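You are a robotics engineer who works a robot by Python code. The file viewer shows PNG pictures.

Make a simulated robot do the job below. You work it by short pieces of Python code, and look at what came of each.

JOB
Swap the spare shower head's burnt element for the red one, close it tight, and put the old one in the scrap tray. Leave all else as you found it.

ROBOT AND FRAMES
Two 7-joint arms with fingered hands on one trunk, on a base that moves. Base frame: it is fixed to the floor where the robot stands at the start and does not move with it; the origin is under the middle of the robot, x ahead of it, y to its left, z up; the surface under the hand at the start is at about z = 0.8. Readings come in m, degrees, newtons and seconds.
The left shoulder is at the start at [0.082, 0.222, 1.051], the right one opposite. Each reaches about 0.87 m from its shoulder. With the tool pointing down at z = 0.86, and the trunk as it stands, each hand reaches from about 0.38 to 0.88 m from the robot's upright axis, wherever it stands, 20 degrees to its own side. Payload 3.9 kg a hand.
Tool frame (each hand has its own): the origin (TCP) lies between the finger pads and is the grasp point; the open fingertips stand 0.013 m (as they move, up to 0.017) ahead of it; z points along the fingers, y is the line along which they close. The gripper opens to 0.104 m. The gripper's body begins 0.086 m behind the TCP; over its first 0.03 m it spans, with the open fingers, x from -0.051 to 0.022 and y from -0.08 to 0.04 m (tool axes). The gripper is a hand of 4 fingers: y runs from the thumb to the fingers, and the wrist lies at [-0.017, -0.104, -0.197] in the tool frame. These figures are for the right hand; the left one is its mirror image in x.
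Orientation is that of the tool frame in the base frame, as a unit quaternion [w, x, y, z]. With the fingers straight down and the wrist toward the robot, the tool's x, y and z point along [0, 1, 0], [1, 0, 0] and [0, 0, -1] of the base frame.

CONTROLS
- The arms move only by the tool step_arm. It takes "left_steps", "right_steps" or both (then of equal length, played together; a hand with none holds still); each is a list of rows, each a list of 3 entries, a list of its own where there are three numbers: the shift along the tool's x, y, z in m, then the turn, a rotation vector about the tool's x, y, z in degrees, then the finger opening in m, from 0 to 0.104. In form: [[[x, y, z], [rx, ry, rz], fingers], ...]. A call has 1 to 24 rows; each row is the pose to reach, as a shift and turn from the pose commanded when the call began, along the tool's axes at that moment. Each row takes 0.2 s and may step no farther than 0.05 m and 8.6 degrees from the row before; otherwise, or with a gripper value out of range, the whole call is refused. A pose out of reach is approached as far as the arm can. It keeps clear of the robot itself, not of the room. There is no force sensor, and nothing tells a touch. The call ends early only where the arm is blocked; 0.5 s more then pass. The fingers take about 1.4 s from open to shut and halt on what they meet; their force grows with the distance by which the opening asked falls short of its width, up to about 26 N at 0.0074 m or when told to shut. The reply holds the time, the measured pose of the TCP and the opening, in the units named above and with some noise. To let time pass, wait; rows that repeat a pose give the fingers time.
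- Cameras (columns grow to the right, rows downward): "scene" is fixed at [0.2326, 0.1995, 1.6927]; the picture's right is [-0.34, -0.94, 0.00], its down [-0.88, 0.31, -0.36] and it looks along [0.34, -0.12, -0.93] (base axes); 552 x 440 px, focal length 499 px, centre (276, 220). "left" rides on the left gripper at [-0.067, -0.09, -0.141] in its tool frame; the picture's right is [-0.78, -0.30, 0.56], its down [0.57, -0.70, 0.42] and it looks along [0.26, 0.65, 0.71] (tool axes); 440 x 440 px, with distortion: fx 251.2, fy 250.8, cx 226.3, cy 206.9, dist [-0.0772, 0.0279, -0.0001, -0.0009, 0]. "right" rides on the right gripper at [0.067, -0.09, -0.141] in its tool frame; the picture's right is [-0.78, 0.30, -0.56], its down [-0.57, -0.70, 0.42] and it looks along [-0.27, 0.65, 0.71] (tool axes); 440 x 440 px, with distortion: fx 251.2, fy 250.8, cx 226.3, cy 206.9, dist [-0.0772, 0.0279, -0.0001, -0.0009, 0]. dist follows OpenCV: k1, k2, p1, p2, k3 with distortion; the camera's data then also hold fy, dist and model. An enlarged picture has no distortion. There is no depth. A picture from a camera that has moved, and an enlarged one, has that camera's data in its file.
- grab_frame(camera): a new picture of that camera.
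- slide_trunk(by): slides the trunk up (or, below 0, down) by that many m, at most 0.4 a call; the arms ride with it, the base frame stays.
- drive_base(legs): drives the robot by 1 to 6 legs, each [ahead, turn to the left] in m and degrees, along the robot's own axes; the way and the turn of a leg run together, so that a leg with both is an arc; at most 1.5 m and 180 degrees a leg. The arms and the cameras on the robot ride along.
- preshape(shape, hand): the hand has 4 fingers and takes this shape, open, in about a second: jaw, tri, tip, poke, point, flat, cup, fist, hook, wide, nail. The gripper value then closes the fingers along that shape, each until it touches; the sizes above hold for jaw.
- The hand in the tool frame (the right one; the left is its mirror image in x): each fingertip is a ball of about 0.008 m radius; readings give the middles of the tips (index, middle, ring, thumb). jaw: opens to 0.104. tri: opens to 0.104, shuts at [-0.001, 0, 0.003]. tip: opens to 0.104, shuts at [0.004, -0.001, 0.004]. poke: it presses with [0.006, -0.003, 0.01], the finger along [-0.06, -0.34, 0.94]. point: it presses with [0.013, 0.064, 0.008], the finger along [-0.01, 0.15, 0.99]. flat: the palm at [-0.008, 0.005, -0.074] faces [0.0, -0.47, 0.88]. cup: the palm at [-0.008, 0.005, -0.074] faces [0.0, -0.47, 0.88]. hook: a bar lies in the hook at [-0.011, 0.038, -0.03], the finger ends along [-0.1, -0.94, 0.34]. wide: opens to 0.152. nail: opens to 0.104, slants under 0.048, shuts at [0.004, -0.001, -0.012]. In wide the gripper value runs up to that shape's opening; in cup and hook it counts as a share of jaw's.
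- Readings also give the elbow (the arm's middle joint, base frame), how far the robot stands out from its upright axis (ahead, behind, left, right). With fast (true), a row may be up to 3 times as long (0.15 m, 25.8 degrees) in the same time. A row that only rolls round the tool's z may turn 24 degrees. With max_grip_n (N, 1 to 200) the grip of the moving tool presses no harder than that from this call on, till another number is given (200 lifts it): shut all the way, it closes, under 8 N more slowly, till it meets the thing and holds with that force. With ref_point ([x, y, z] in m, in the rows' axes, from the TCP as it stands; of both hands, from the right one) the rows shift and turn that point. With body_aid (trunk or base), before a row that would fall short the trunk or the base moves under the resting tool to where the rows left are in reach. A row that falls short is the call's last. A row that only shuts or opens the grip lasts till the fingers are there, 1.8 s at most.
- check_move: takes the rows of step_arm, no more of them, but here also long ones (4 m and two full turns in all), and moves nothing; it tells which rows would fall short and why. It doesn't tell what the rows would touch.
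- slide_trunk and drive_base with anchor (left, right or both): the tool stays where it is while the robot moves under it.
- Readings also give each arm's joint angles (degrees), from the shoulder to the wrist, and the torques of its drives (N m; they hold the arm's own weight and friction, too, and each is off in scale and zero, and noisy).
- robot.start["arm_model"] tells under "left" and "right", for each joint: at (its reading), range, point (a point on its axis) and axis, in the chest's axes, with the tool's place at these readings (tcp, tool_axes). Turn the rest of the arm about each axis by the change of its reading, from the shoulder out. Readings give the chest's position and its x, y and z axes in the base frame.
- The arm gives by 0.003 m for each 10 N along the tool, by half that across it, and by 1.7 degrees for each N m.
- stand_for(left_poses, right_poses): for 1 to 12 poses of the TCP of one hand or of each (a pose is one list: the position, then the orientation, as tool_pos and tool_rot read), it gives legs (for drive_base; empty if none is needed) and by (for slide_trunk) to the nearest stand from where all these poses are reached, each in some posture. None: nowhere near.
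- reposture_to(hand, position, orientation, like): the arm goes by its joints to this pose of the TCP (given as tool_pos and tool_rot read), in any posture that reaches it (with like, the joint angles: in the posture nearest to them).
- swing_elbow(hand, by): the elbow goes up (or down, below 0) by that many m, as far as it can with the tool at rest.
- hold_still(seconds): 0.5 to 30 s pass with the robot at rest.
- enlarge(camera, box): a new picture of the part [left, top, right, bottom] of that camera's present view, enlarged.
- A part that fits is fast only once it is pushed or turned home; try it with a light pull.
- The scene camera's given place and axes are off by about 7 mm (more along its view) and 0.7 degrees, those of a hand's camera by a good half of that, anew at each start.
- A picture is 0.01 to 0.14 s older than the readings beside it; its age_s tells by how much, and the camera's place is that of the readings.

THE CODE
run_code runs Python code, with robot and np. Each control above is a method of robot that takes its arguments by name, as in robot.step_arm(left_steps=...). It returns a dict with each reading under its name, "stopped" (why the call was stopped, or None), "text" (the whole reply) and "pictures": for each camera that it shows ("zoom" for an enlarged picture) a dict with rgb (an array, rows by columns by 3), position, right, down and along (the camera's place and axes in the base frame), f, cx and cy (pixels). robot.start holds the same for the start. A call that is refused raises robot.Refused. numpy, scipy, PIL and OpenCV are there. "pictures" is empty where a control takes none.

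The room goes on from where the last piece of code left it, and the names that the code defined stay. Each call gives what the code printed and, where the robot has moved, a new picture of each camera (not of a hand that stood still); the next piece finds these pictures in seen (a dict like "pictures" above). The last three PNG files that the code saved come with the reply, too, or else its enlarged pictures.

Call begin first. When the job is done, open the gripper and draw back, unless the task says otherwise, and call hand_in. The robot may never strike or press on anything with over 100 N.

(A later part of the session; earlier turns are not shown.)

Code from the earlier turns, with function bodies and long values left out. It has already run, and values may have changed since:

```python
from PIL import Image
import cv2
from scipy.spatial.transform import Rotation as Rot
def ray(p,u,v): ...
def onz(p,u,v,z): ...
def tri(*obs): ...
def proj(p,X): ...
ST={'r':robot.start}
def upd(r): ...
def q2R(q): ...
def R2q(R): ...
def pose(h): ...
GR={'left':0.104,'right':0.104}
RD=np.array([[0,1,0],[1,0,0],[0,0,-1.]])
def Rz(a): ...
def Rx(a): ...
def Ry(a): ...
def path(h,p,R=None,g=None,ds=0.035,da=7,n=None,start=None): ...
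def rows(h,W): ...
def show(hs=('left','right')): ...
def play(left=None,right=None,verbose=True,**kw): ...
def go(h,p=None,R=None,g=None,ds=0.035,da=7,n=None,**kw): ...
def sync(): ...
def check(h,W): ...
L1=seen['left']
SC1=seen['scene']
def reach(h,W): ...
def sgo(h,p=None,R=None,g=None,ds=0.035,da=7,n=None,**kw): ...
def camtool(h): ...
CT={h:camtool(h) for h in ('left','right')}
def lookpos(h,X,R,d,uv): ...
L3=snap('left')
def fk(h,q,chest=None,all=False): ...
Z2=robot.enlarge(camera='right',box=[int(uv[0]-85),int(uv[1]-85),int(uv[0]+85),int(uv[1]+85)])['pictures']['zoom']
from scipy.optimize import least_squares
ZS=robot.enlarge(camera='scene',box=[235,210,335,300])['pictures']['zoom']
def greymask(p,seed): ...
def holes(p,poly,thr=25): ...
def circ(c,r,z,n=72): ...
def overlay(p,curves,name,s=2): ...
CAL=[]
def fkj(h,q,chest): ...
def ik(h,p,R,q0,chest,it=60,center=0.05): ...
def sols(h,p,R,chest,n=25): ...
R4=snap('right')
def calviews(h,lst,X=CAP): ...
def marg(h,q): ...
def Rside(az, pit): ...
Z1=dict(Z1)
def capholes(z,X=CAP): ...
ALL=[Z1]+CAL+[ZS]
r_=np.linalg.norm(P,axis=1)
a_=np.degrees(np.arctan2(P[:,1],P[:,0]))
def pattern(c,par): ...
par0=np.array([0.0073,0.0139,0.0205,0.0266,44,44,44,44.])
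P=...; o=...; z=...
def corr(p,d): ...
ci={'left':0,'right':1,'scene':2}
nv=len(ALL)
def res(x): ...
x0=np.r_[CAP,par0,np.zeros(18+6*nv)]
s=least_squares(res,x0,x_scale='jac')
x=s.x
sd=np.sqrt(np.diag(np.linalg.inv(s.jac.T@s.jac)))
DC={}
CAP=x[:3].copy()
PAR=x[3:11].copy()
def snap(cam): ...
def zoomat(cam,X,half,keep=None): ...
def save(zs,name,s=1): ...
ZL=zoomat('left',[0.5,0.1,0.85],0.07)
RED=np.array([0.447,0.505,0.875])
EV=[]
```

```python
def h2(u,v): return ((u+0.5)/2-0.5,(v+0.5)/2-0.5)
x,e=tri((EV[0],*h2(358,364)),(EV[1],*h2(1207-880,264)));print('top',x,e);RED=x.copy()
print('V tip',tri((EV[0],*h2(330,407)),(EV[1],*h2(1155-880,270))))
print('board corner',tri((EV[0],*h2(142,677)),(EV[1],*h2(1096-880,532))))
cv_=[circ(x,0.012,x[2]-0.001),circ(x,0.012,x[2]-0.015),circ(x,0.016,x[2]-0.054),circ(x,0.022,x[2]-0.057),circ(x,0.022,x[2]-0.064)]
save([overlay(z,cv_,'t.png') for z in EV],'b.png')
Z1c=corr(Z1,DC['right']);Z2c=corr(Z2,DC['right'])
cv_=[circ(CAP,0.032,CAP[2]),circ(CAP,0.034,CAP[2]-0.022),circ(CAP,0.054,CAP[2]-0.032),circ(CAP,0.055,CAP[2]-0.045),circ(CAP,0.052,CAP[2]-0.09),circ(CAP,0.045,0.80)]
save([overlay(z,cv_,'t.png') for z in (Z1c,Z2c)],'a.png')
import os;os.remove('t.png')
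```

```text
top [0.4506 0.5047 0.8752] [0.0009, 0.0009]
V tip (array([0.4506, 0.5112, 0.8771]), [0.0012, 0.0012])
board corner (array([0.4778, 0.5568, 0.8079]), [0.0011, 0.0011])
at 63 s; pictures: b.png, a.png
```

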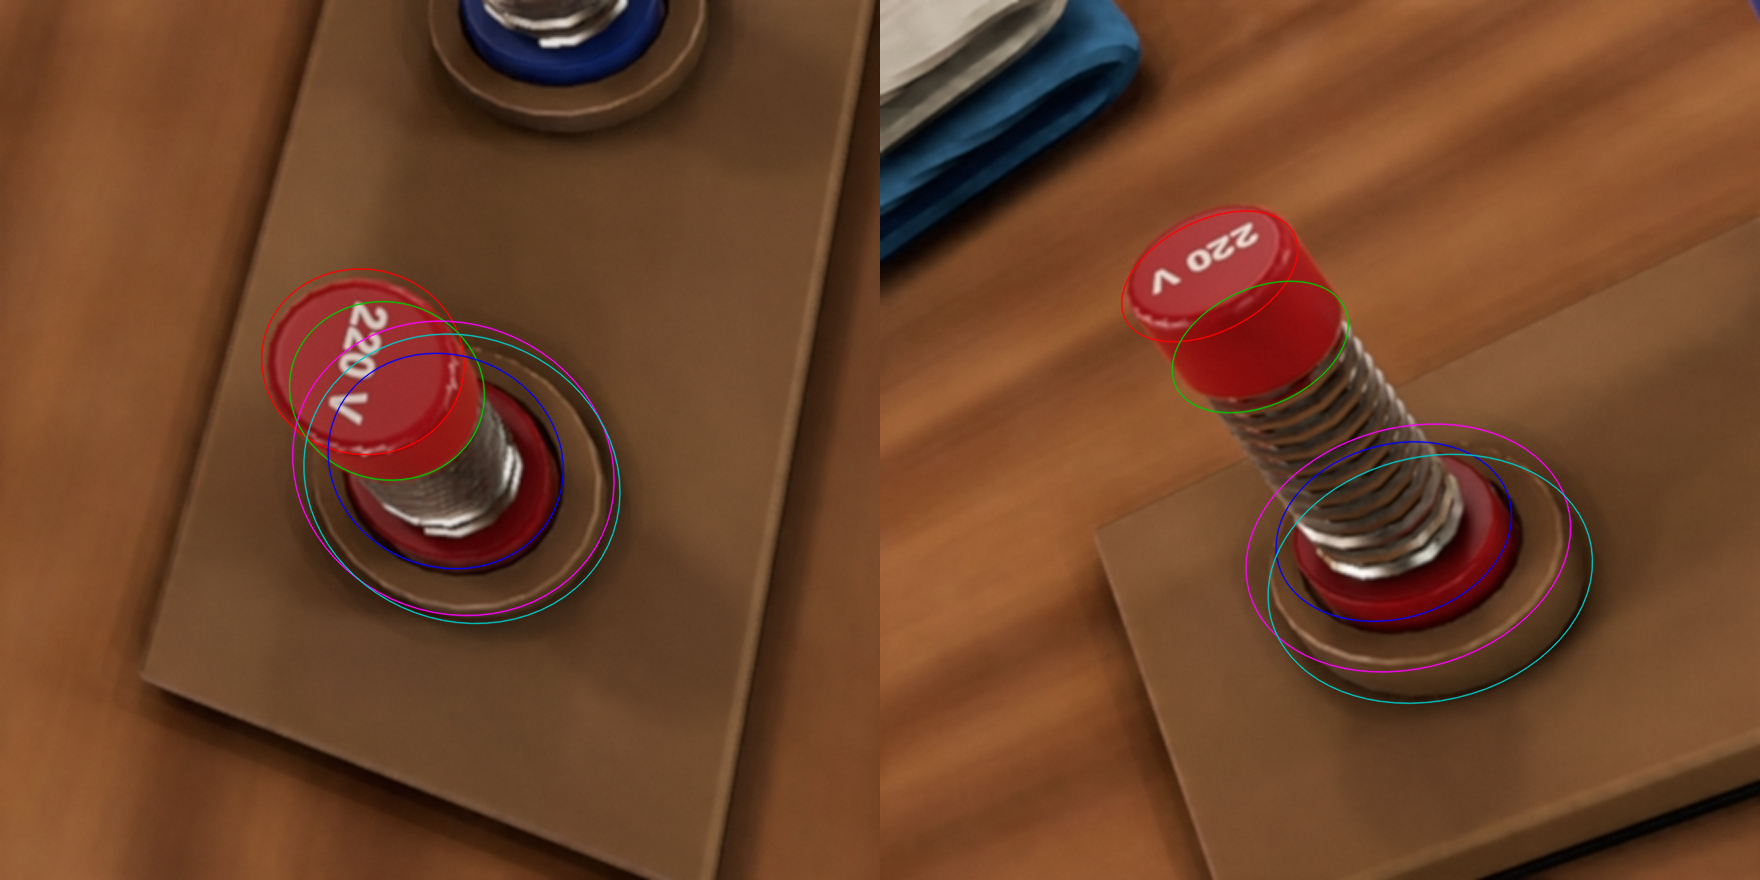

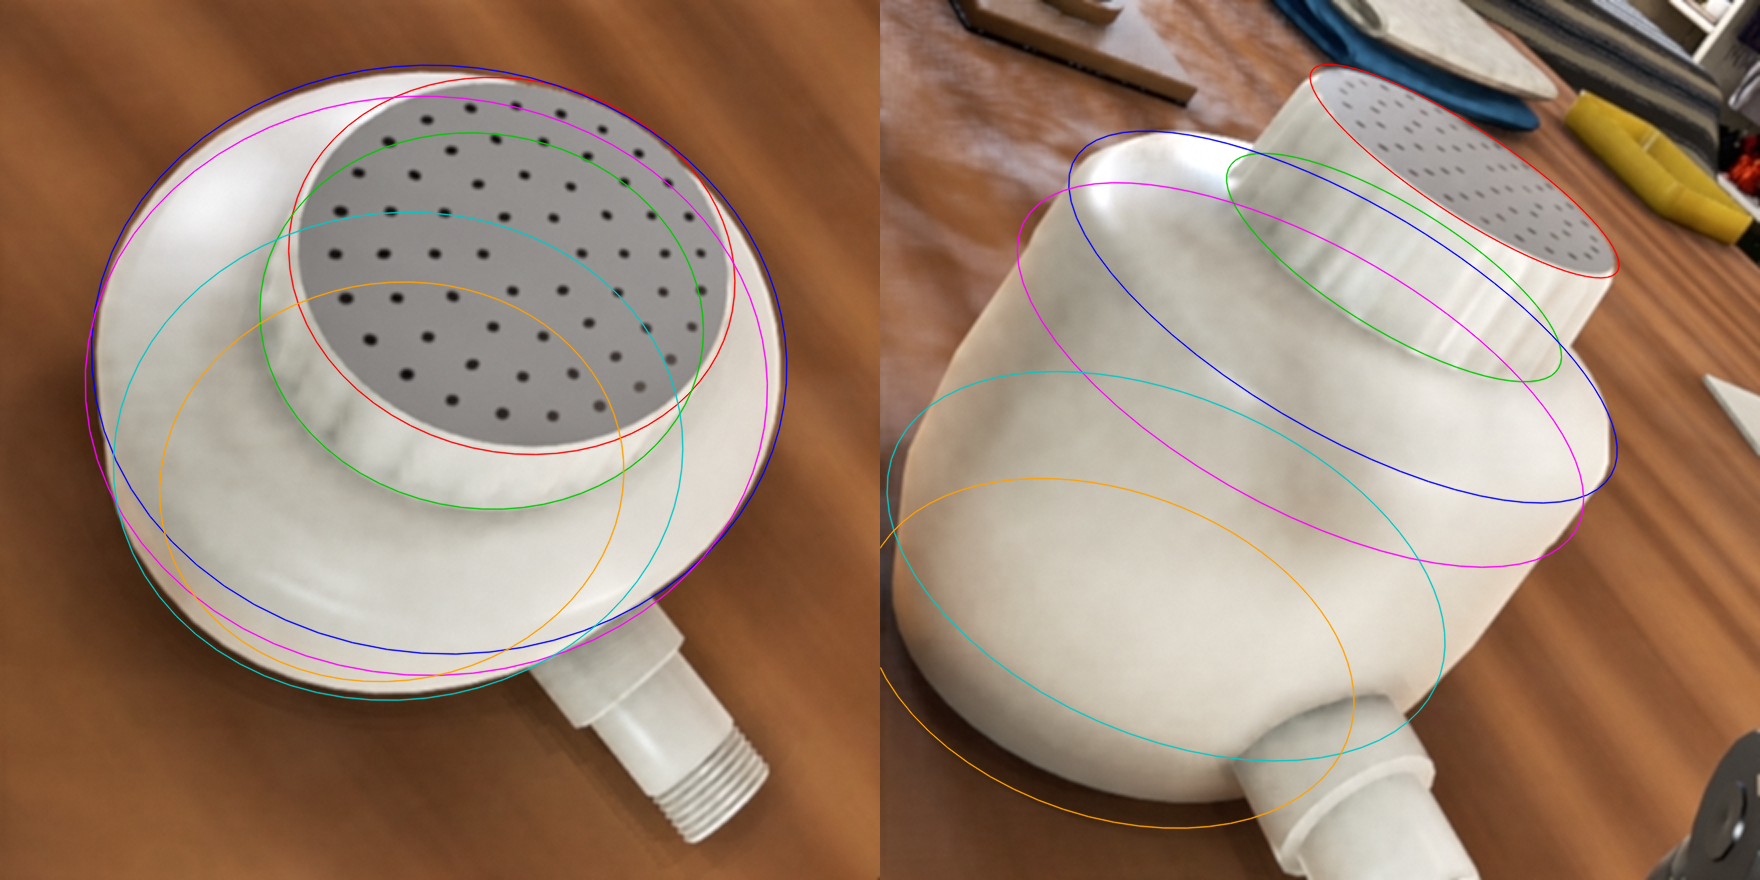

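```python
sgo('left',[0.43,0.50,1.03],Rz(0)@RD,verbose=False)
sgo('left',[0.53,0.25,1.03],Rz(-70)@RD,verbose=False)
X=np.array([0.50,0.105,0.85])
for az in (-150,-140,-130,-120):
    R=Rz(az)@Ry(-12)@RD;p=lookpos('left',X,R,0.30,(330,230));print(az,p,p+R@[0,-.06,.01],p+R@CT['left'][0])
    if reach('left',path('left',p,R)): break
sgo('left',p,R)
z=zoomat('left',X,0.06);save([z],'a.png',2)
```

```text
-150 [0.5893 0.077  0.9718] [0.6383 0.1053 0.9495] [0.6576 0.1945 1.0891]
left pos [0.5905 0.0781 0.9734] err mm [1.2 1.1 1.6] rot err [-0.6 -0.1  0.2] grip 0.1034 
   q [87.4, 17.0, -74.9, 22.0, 132.4, -115.5, -120.0] tau [19.26, 5.78, 3.21, 0.68, -0.12, -0.57, 0.24] elbow [0.3799, 0.1888, 1.2021]
at 71 s; pictures: scene, left, a.png
```

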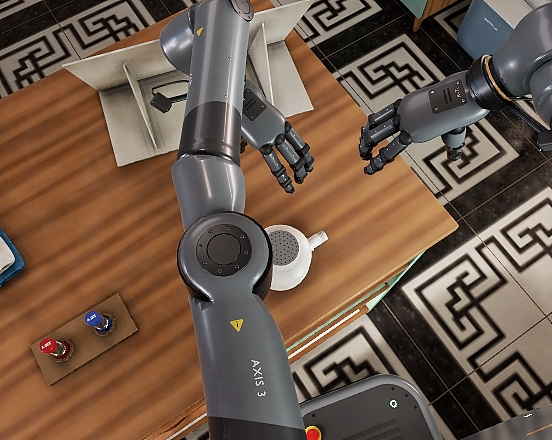

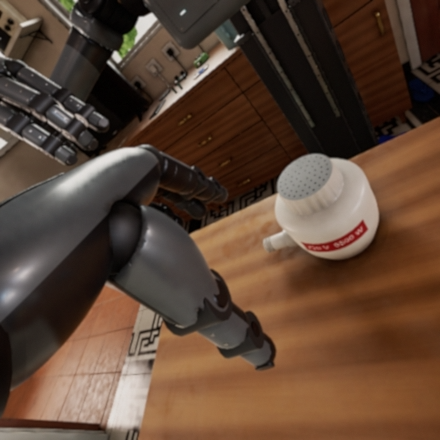

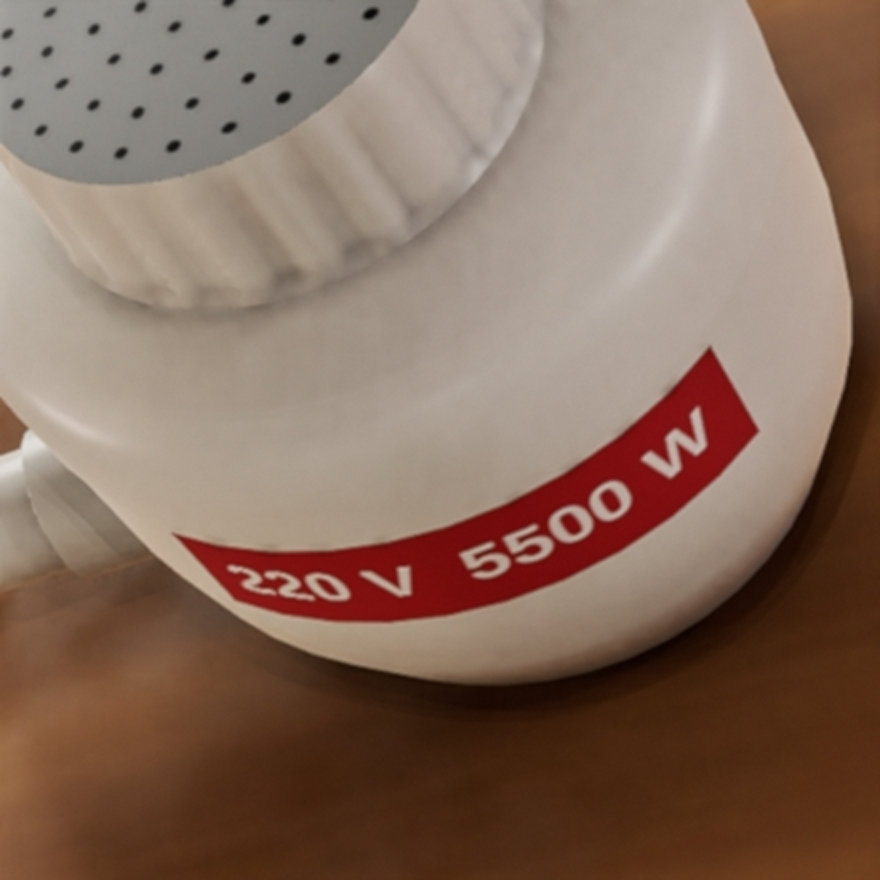

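```python
sgo('left',[0.53,0.25,1.03],Rz(-70)@RD)
upd(robot.preshape(shape='wide',hand='left'));GR['left']=0.152;print(ST['r']['left_grip_width'],ST['r']['left_fingertips'])
upd(robot.preshape(shape='tri',hand='right'));print(ST['r']['right_grip_width'],ST['r']['right_fingertips'])
for gl,gr in ((0.13,0.085),(0.104,0.064)):
    play(left=path('left',None,None,gl,n=3),right=path('right',None,None,gr,n=3),verbose=False)
    print('L',ST['r']['left_grip_width'],ST['r']['left_fingertips']);print('R',ST['r']['right_grip_width'],ST['r']['right_fingertips'])
```

```text
left pos [0.5302 0.2495 1.0302] err mm [ 0.2 -0.5  0.2] rot err [-0.4 -0.2  0.5] grip 0.1034 
   q [89.2, 93.5, -87.8, 112.4, 130.3, -52.0, -45.1] tau [11.32, 3.04, 9.44, -2.2, -0.31, 0.21, 0.1] elbow [0.1868, 0.4774, 1.2993]
0.1436 [[-0.0155, 0.0819, -0.0147], [0.0115, 0.0833, -0.0119], [0.0367, 0.079, -0.0123], [-0.0004, -0.0806, -0.0092]]
0.1038 [[0.0117, 0.0589, 0.0028], [-0.0105, 0.0595, 0.0046], [-0.0303, -0.0072, -0.0507], [-0.0002, -0.0604, 0.0013]]
L 0.1289 [[-0.0137, 0.0728, -0.0048], [0.0113, 0.0728, -0.0042], [0.0359, 0.0729, -0.0075], [0.0001, -0.0719, -0.004]]
R 0.0858 [[0.0114, 0.0501, 0.0043], [-0.0105, 0.0498, 0.0039], [-0.0298, -0.0076, -0.0542], [0.0002, -0.0511, 0.0022]]
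L 0.1029 [[-0.0121, 0.0573, 0.002], [0.0111, 0.0598, 0.0033], [0.0349, 0.059, 0.0009], [0.0006, -0.0594, 0.0008]]
R 0.0646 [[0.0099, 0.0391, 0.0039], [-0.0111, 0.0401, 0.0043], [-0.0298, -0.0076, -0.0542], [0.0005, -0.0397, 0.0026]]
at 79 s; pictures: scene, right, left
```

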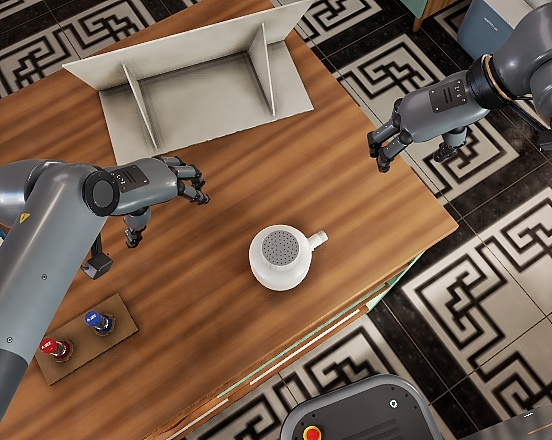

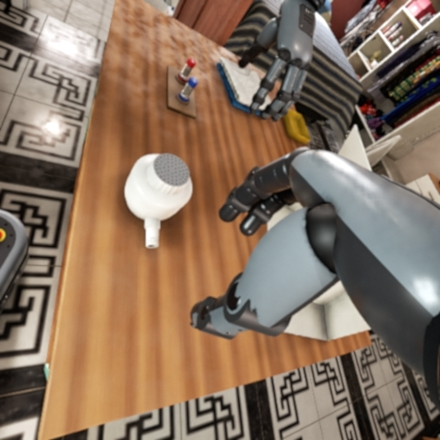

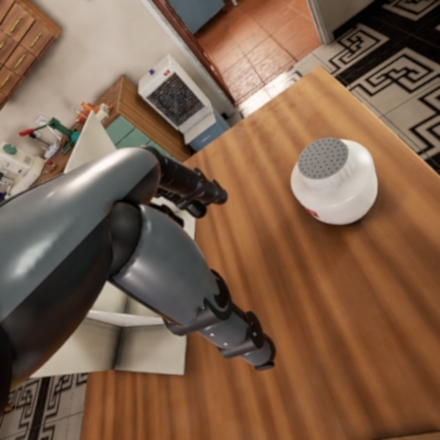

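```python
play(left=path('left',None,None,0.152,n=3),right=path('right',None,None,0.088,n=3),verbose=False)
RH=Rside(-75,12);HOLD=np.array([CAP[0],CAP[1],0.858])+RH[:,2]*0.002*0
zd=RH[:,2].copy();zd[2]=0;zd/=np.linalg.norm(zd)
PRE=HOLD-0.10*zd
ch=np.array(ST['r']['chest position'])
qh,e,P=ik('left',HOLD,RH,[0,55,-35,110,90,-20,30],ch);print(qh,e,P[3],P[5])
W=path('left',PRE+[0,0,0.15],RH)
print(reach('left',W))
W2=W+path('left',PRE,RH,start=W[-1][:2])
W2+=path('left',HOLD,RH,start=W2[-1][:2]);print(reach('left',W2))
play(left=W)
```

```text
[-18.8415  38.2647 -25.3387 122.121   63.4749  -7.7838  42.9963] 2.302147616764789e-16 [-0.0002  0.3898  0.9694] [0.3157 0.2603 0.8825]
True
True
left pos [0.4431 0.1947 1.0086] err mm [ 1.7 -0.1  0.6] rot err [-0.5 -0.1  0.4] grip 0.1514 
   q [-36.7, 77.9, 14.2, 136.0, 160.5, -5.3, -8.3] tau [2.95, 5.77, 7.49, 3.13, -0.17, -0.22, -0.09] elbow [0.0006, 0.5027, 1.159]
at 85 s; pictures: scene, right, left
```

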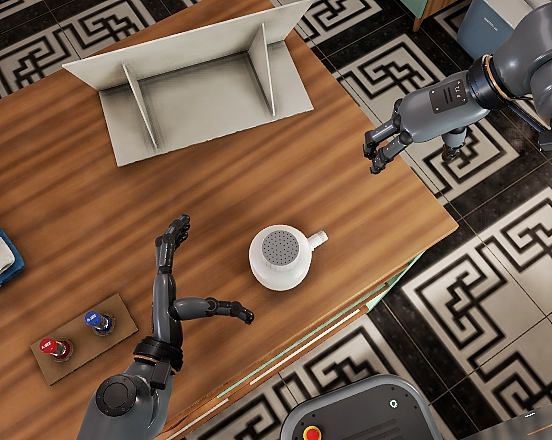

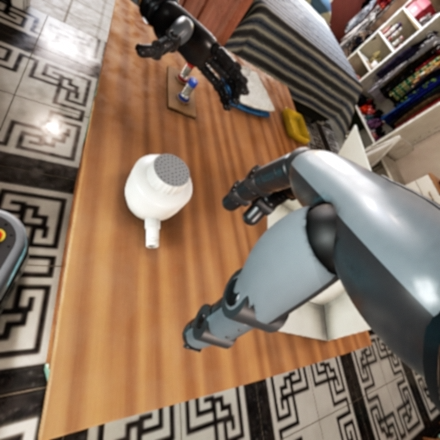

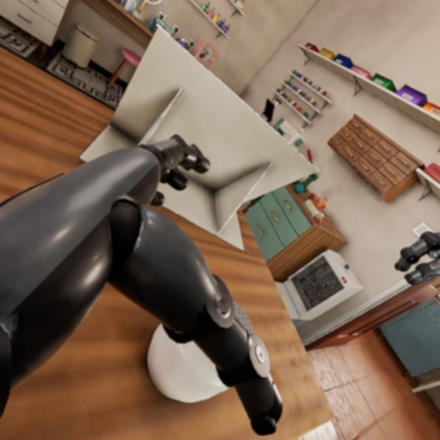

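```python
sgo('left',PRE+[0,0,0.05],RH,ds=0.025)
sgo('left',PRE,RH,ds=0.012)
print(ST['r']['left_fingertips'])
z=zoomat('right',PRE+[-0.03,0.05,-0.02],0.2);save([z],'a.png',2)
```

```text
left pos [0.4432 0.1952 0.9096] err mm [1.8 0.4 1.6] rot err [-0.3 -0.2  0.1] grip 0.1514 
   q [-28.1, 60.0, -3.6, 126.1, 138.6, -12.7, -7.5] tau [2.37, 6.79, 6.52, 5.78, 0.1, -0.1, 0.04] elbow [-0.0154, 0.4692, 1.0631]
left pos [0.4416 0.1928 0.8585] err mm [ 0.2 -2.   0.5] rot err [-0.4 -0.1  0.2] grip 0.1514 
   q [-26.0, 50.9, -7.2, 118.4, 134.6, -18.3, -12.4] tau [3.41, 5.75, 5.79, 6.3, 0.18, -0.29, -0.04] elbow [-0.0183, 0.4426, 1.0264]
[[-0.0148, 0.0819, -0.015], [0.0105, 0.0836, -0.0134], [0.037, 0.0825, -0.016], [-0.0004, -0.083, -0.0142]]
at 87 s; pictures: scene, left, a.png
```

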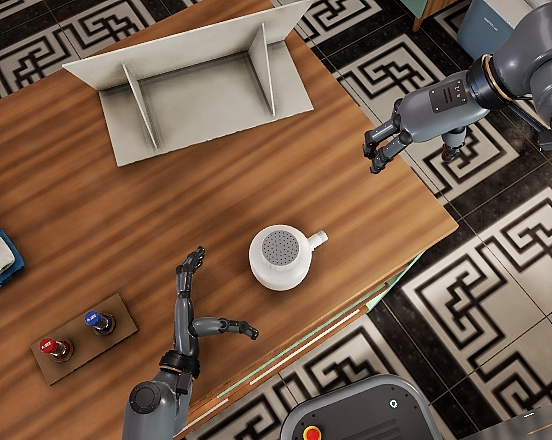

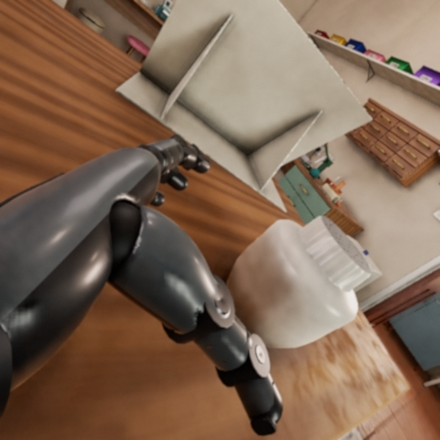

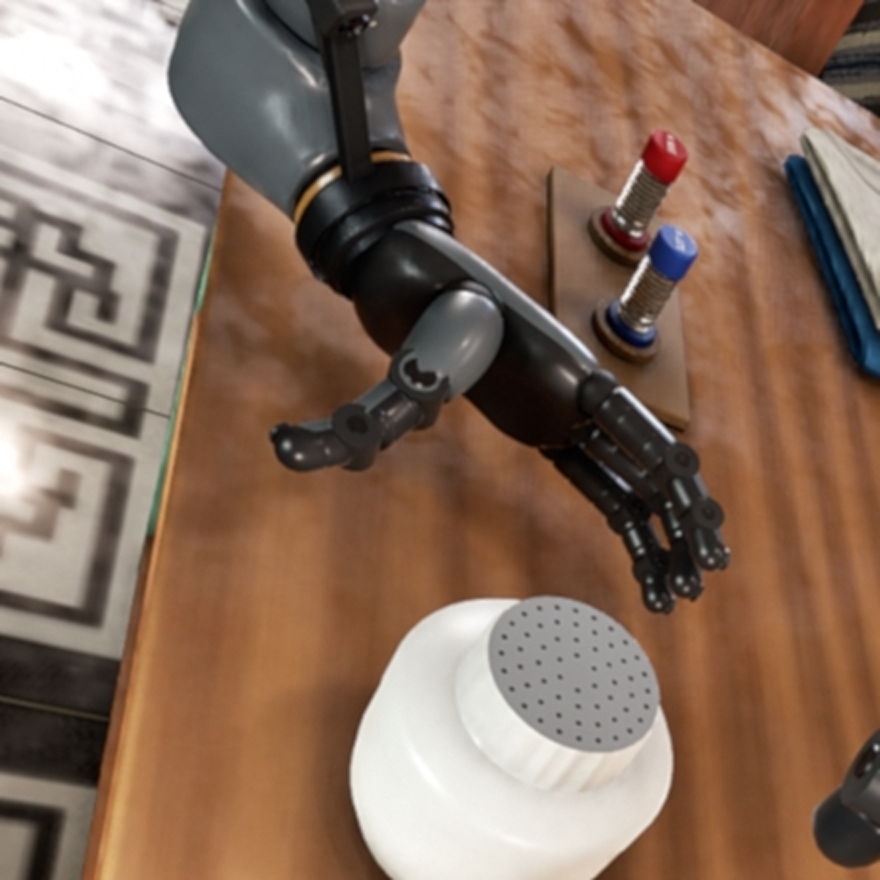

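```python
HOLD=np.array([CAP[0],CAP[1],0.858])+0.003*zd
sgo('left',HOLD-0.03*zd,RH,ds=0.018,verbose=False)
sgo('left',HOLD,RH,ds=0.008)
z=zoomat('right',HOLD,0.12);zs=zoomat('scene',HOLD,0.12);save([z,zs],'a.png',2)
```

```text
left pos [0.468  0.0959 0.8596] err mm [-0.   0.6  1.6] rot err [-0.4 -0.   0.3] grip 0.1515 
   q [-8.1, 55.2, -30.2, 121.1, 132.0, 3.0, -8.4] tau [5.8, 4.88, 5.8, 6.75, -0.19, -0.25, -0.03] elbow [0.0579, 0.4539, 1.0201]
at 90 s; pictures: scene, left, a.png
```

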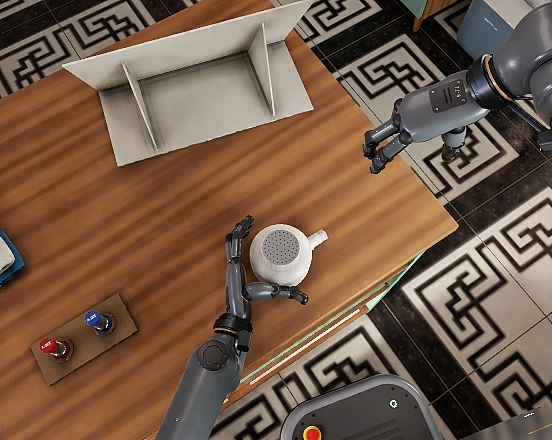

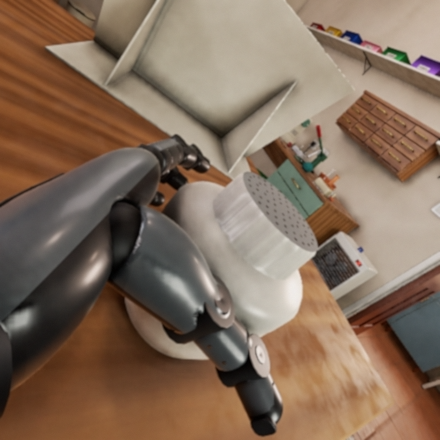

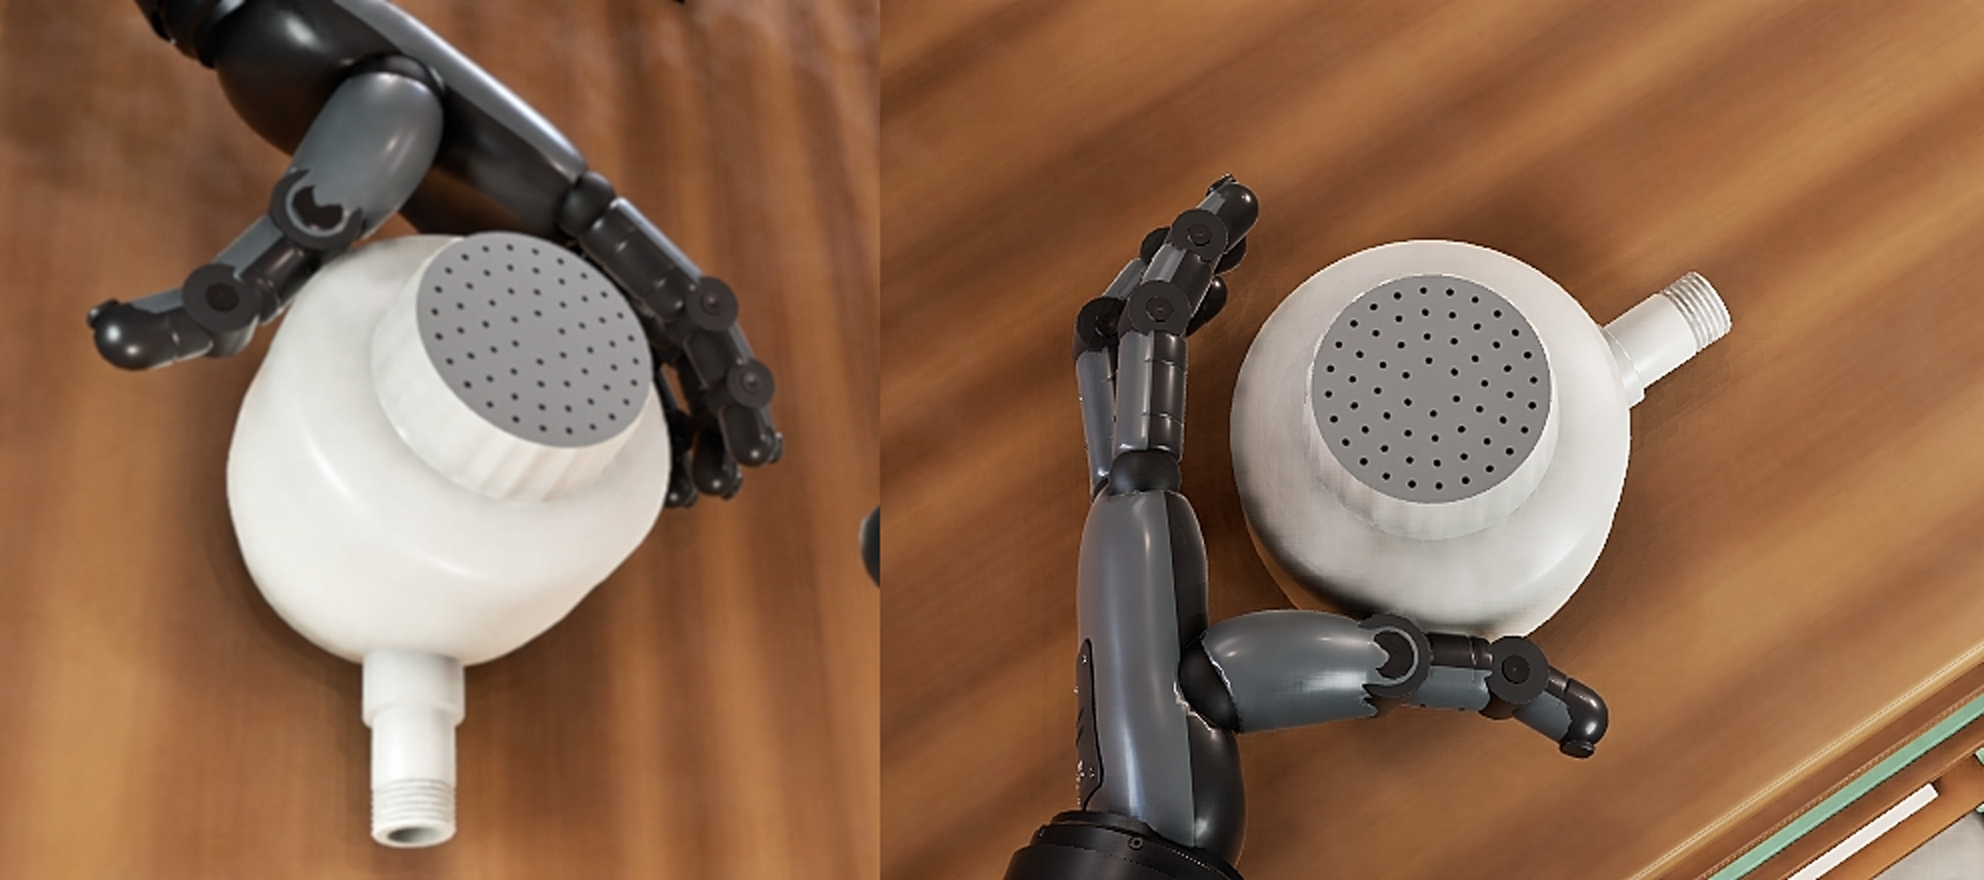

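```python
def grip(h,g,n=3,**kw):
    r=play(**{h:path(h,None,None,g,n=n)},verbose=False,**kw);print(h,'asked',g,'width',r[h+'_grip_width'],r[h+'_fingertips']);return r
def capfit(z,X,par=None,yaw0=None):
    # returns cap centre (at height X[2]) , yaw mod 60, residual
    h=capholes(z,X);P=np.array([onz(z,*x,X[2]) for x in h])
    c=np.median(P,0)
    for _ in range(3):
        o=np.argsort(np.linalg.norm(P-c,axis=1));c=P[np.linalg.norm(P-c,axis=1)<0.030].mean(0)
    best=None
    for y0 in np.arange(0,60,5):
        def f(x):
            M=pattern([x[0],x[1],X[2]],np.r_[PAR[:4]*x[3],[x[2]]*4]);return np.linalg.norm(P[:,None]-M[None],axis=2).min(1)*1000
        s=least_squares(f,[c[0],c[1],y0,1],loss='cauchy',f_scale=0.5,x_scale=[.001,.001,1,.01])
        if best is None or s.cost<best.cost:best=s
    x=best.x
    return np.array([x[0],x[1],X[2]]),round(x[2]%60,1),round(x[3],4),int((best.fun<0.5).sum())
for g in (0.13,0.118,0.11,0.102,0.09): grip('left',g)
show(['left'])
z=zoomat('right',HOLD,0.12);zs=zoomat('scene',HOLD,0.12);save([z,zs],'a.png',2)
print(capfit(zoomat('right',CAP,0.05),CAP),capfit(zoomat('scene',CAP,0.05),CAP))
```

```text
left asked 0.13 width 0.1301 [[-0.014, 0.0714, -0.0048], [0.0116, 0.0733, -0.0042], [0.0354, 0.0718, -0.0084], [0.0008, -0.0721, -0.0052]]
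left asked 0.118 width 0.1155 [[-0.0134, 0.0647, 0.0], [0.0104, 0.0654, 0.0013], [0.0349, 0.0622, 0.0004], [0.0, -0.0634, -0.001]]
left asked 0.11 width 0.1129 [[-0.0135, 0.0617, -0.0001], [0.0105, 0.0606, 0.0019], [0.0348, 0.0586, 0.0004], [-0.0002, -0.0567, 0.0015]]
left asked 0.102 width 0.1032 [[-0.0132, 0.0626, 0.0014], [0.0115, 0.0581, 0.0045], [0.034, 0.0565, -0.0002], [0.0014, -0.0661, -0.0011]]
left asked 0.09 width 0.1043 [[-0.0132, 0.0626, 0.0014], [0.0115, 0.0581, 0.0045], [0.034, 0.0565, -0.0002], [0.0, -0.0594, 0.0015]]
left pos [0.4701 0.0945 0.8589] err mm [ 2.1 -0.8  0.9] rot err [-0.4 -0.2  0.3] grip 0.1043 
   q [-8.3, 54.9, -29.9, 121.0, 131.8, 2.9, -8.4] tau [4.76, 4.63, 5.1, 6.52, -0.2, -0.56, -0.09] elbow [0.0587, 0.4505, 1.0176]
(array([0.4734, 0.0897, 0.9125]), np.float64(42.7), np.float64(1.0022), 60) (array([0.4719, 0.0903, 0.9125]), np.float64(42.8), np.float64(1.0), 59)
at 98 s; pictures: scene, left, a.png
```

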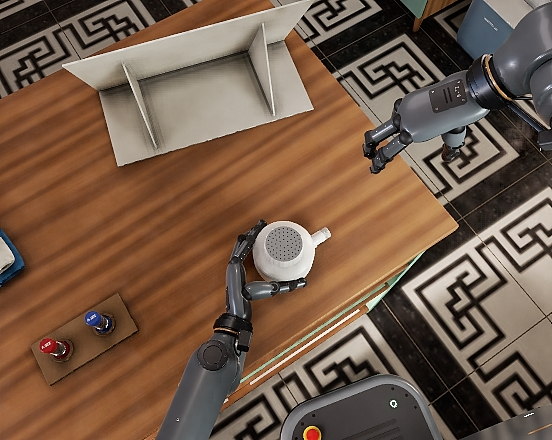

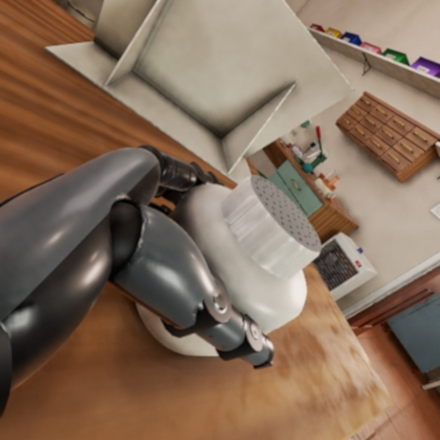

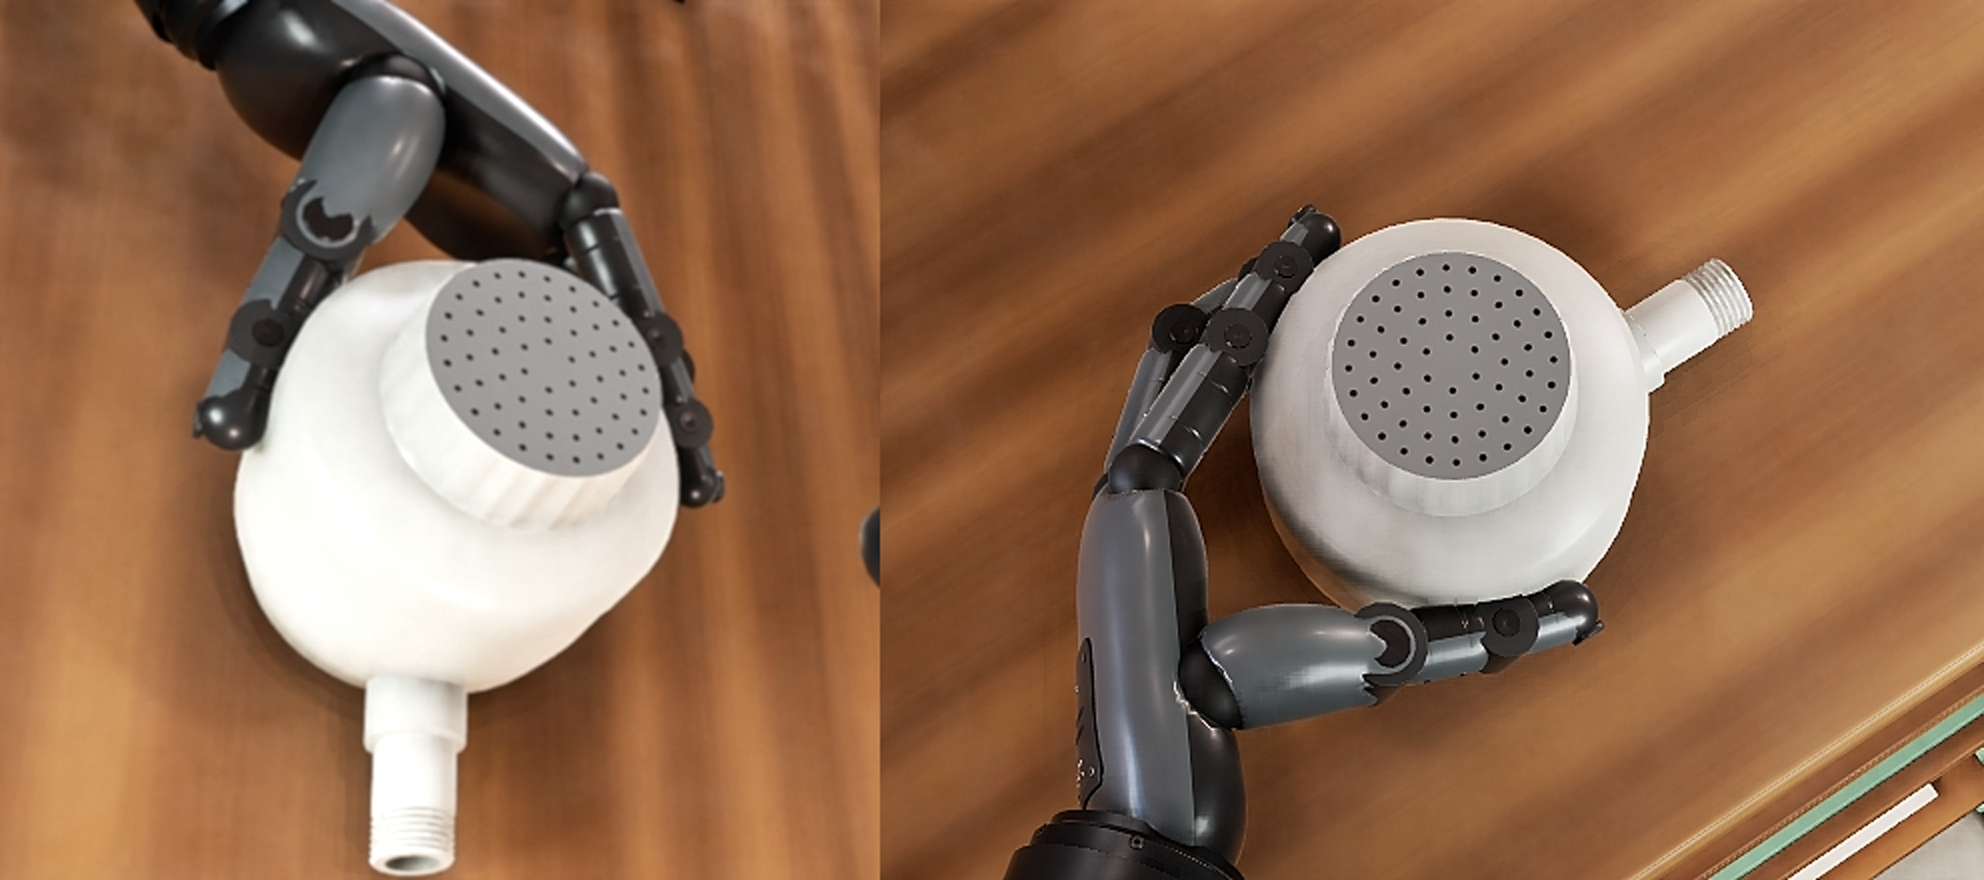

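```python
C1=np.array([0.4722,0.0902,0.9125])
def twist(h,c,a0,a1,z0,z1,g=None,step=6):
    n=int(np.ceil(abs(a1-a0)/step));g=GR[h] if g is None else g
    return [(np.array([c[0],c[1],z0+(z1-z0)*i/n]),Rz(a0+(a1-a0)*i/n)@RD,g) for i in range(1,n+1)]
sgo('right',[C1[0],C1[1],1.0],Rz(60)@RD,verbose=False)
sgo('right',[C1[0],C1[1],0.97],Rz(35)@RD)
upd(robot.hold_still(seconds=0.5))
print(capfit(zoomat('right',C1,0.05),C1),capfit(zoomat('scene',C1,0.05),C1))
W=path('right',[C1[0],C1[1],0.906],Rz(35)@RD)+twist('right',C1,35,155,0.906,0.907)
print(reach('right',W))
```

```text
right pos [0.4709 0.0916 0.9693] err mm [-1.3  1.4 -0.7] rot err [ 0.4  0.2 -0.2] grip 0.0888 
   q [53.4, 31.8, -62.2, 122.2, 34.2, -82.1, 55.3] tau [15.05, 0.56, 8.25, 3.16, -1.16, 0.48, 0.02] elbow [0.3253, -0.3145, 1.0687]
(array([0.4708, 0.0894, 0.9125]), np.float64(42.3), np.float64(0.9991), 59) (array([0.4713, 0.0894, 0.9125]), np.float64(42.4), np.float64(0.9987), 52)
True
at 102 s; pictures: scene, right, 193_zoom.png, 195_zoom.png
```

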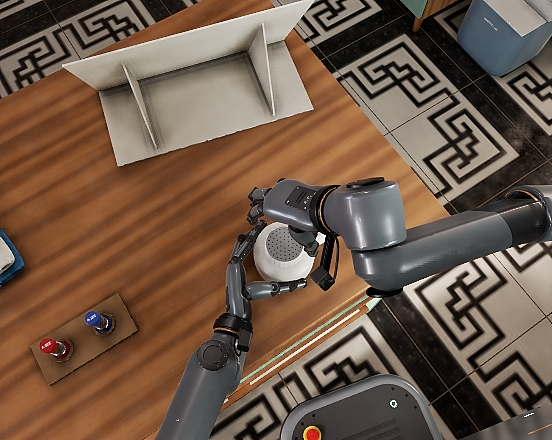

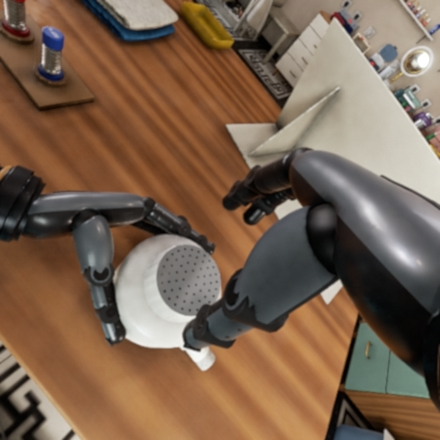

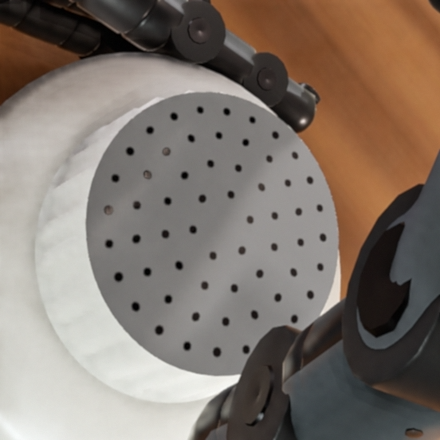

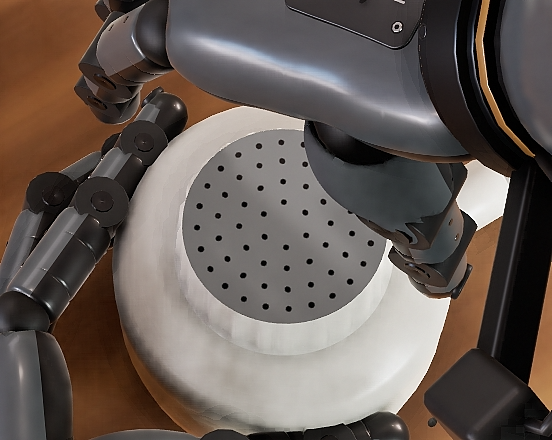

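```python
C1=np.array([0.4711,0.0894,0.9125])
sgo('right',[C1[0],C1[1],0.93],Rz(35)@RD,g=0.084,ds=0.015,verbose=False)
sgo('right',[C1[0],C1[1],0.906],Rz(35)@RD,ds=0.006)
z=zoomat('left',C1-[0,0,0.01],0.075);z2=zoomat('right',C1-[0,0,0.01],0.075);save([z,z2],'a.png',2)
```

```text
right pos [0.4719 0.0915 0.9056] err mm [ 0.8  2.1 -0.4] rot err [ 0.2  0.2 -0. ] grip 0.0832 
   q [48.1, 31.4, -67.8, 118.1, 26.7, -75.2, 55.2] tau [14.22, 0.28, 8.16, 4.29, -1.22, 0.43, 0.04] elbow [0.3088, -0.319, 1.0432]
at 105 s; pictures: scene, right, a.png
```

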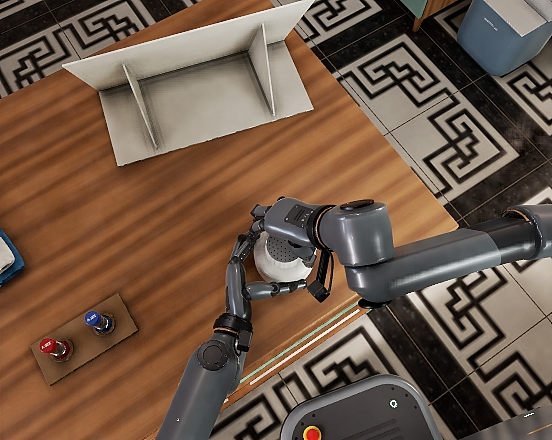

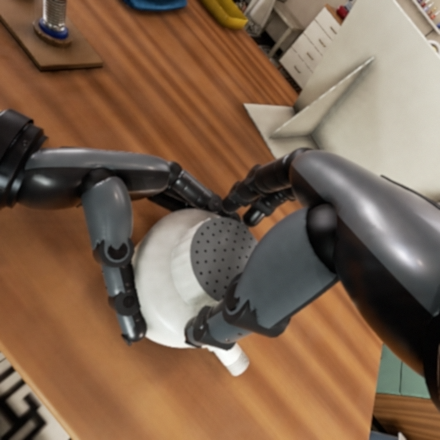

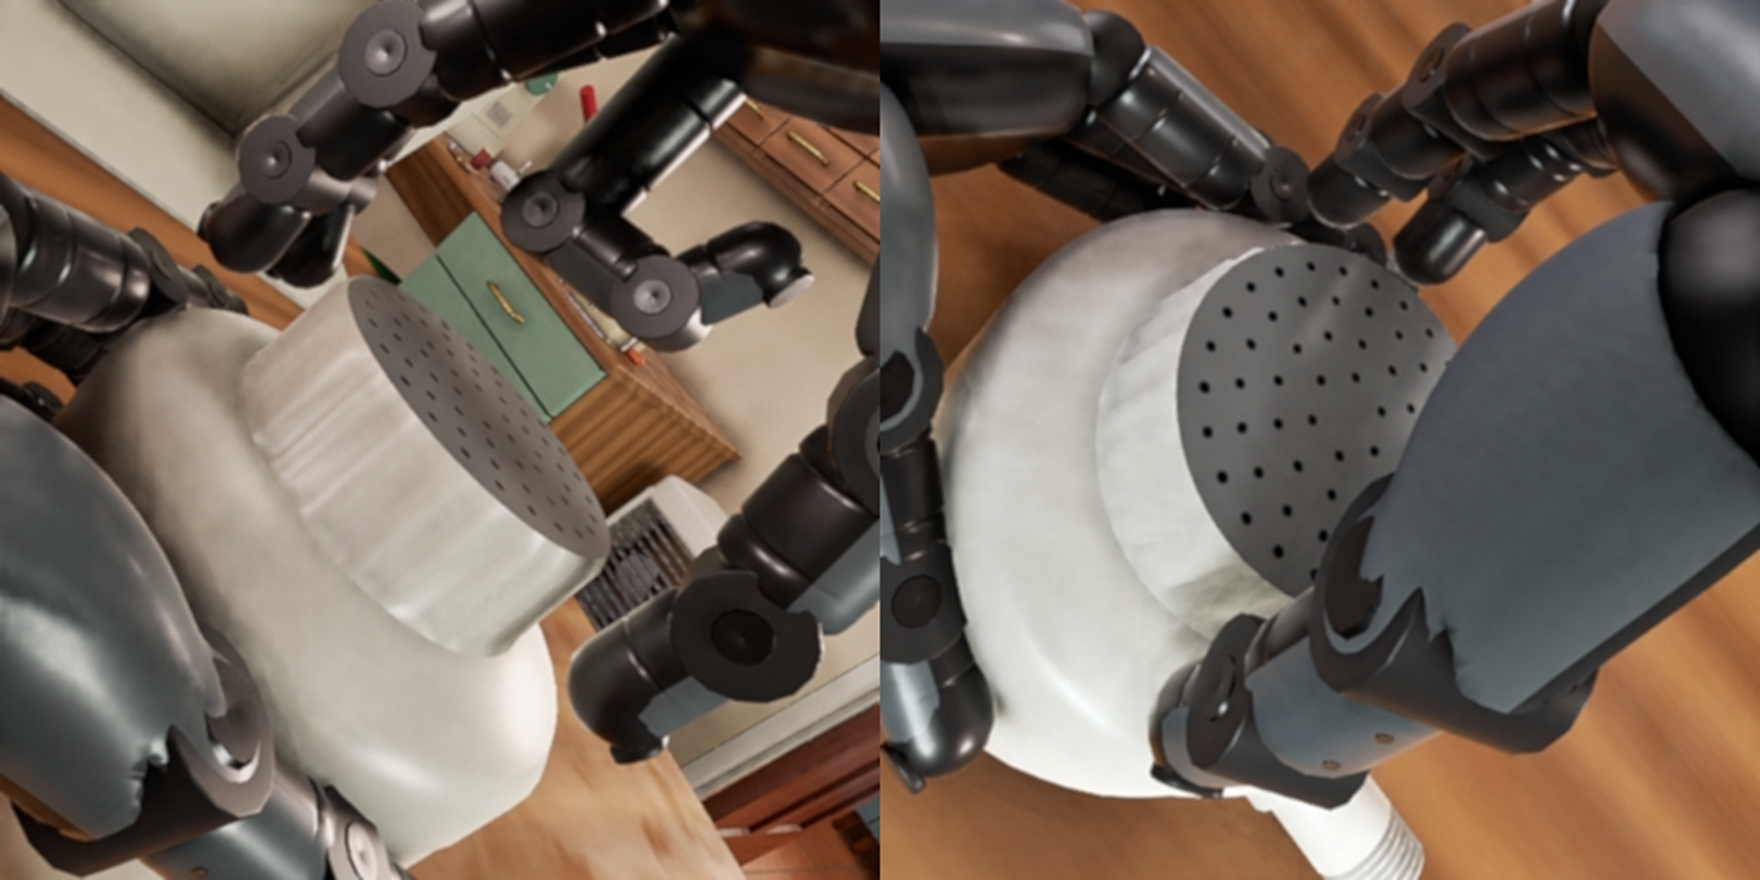

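```python
sgo('right',[C1[0],C1[1],0.904],Rz(35)@RD,verbose=False)
for g in (0.07,0.06,0.045): grip('right',g)
show()
za=zoomat('left',C1-[0,0,0.01],0.075);zb=zoomat('right',C1-[0,0,0.03],0.11)
play(right=twist('right',C1,35,65,0.904,0.904,step=3));show(['left']);print(ST['r']['right_fingertips'],ST['r']['left_fingertips'])
zc=zoomat('left',C1-[0,0,0.01],0.075);zd_=zoomat('right',C1-[0,0,0.03],0.11)
save([za,zc],'a.png',2);save([zb,zd_],'b.png',2)
```

```text
right asked 0.07 width 0.0707 [[0.0117, 0.0433, 0.0034], [-0.0111, 0.0432, 0.0042], [-0.0298, -0.0076, -0.0542], [0.0, -0.0447, 0.0025]]
right asked 0.06 width 0.0607 [[0.0099, 0.037, 0.0037], [-0.0105, 0.036, 0.0045], [-0.0301, -0.0069, -0.0576], [-0.0002, -0.0407, 0.0032]]
right asked 0.045 width 0.0545 [[0.0101, 0.0356, 0.0042], [-0.0107, 0.035, 0.0045], [-0.0301, -0.0046, -0.0641], [-0.0009, -0.0408, 0.0031]]
left pos [0.4704 0.0949 0.8589] err mm [ 2.4 -0.4  0.9] rot err [-0.5 -0.2  0.2] grip 0.1027 
   q [-7.8, 55.7, -30.2, 121.4, 132.3, 3.3, -8.2] tau [4.51, 5.07, 4.38, 7.31, -0.04, -0.87, 0.06] elbow [0.0623, 0.4552, 1.0177]
right pos [0.4707 0.0904 0.9038] err mm [-0.4  1.  -0.2] rot err [ 0.2  0.2 -0.2] grip 0.0545 
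   q [49.1, 32.0, -68.5, 118.3, 27.3, -74.9, 56.1] tau [14.88, -0.01, 8.78, 3.42, -1.62, 0.78, 0.09] elbow [0.3091, -0.3198, 1.0486]
right pos [0.4733 0.0852 0.9042] err mm [ 2.2 -4.2  0.2] rot err [-0.1 -0.3 -1.1] grip 0.0523 
   q [53.6, 38.6, -66.9, 116.7, 50.0, -59.0, 23.0] tau [15.1, -4.4, 8.46, 6.6, -0.2, 2.95, 0.1] elbow [0.3189, -0.3433, 1.078]
left pos [0.4698 0.0997 0.8593] err mm [1.8 4.4 1.3] rot err [-0.4 -0.1  1.3] grip 0.0967 
   q [-9.1, 55.4, -29.3, 121.7, 132.0, 3.8, -8.3] tau [7.4, 1.95, 2.73, 10.16, 0.14, -2.43, -0.18] elbow [0.0518, 0.4544, 1.0218]
[[0.0103, 0.0341, 0.0041], [-0.0105, 0.0333, 0.0039], [-0.0299, -0.0049, -0.0648], [-0.0038, -0.0414, 0.0022]] [[-0.0119, 0.057, 0.0041], [0.0111, 0.0552, 0.004], [0.0332, 0.0516, 0.0013], [0.0001, -0.0555, 0.0021]]
at 112 s; pictures: scene, right, left, a.png, b.png
```

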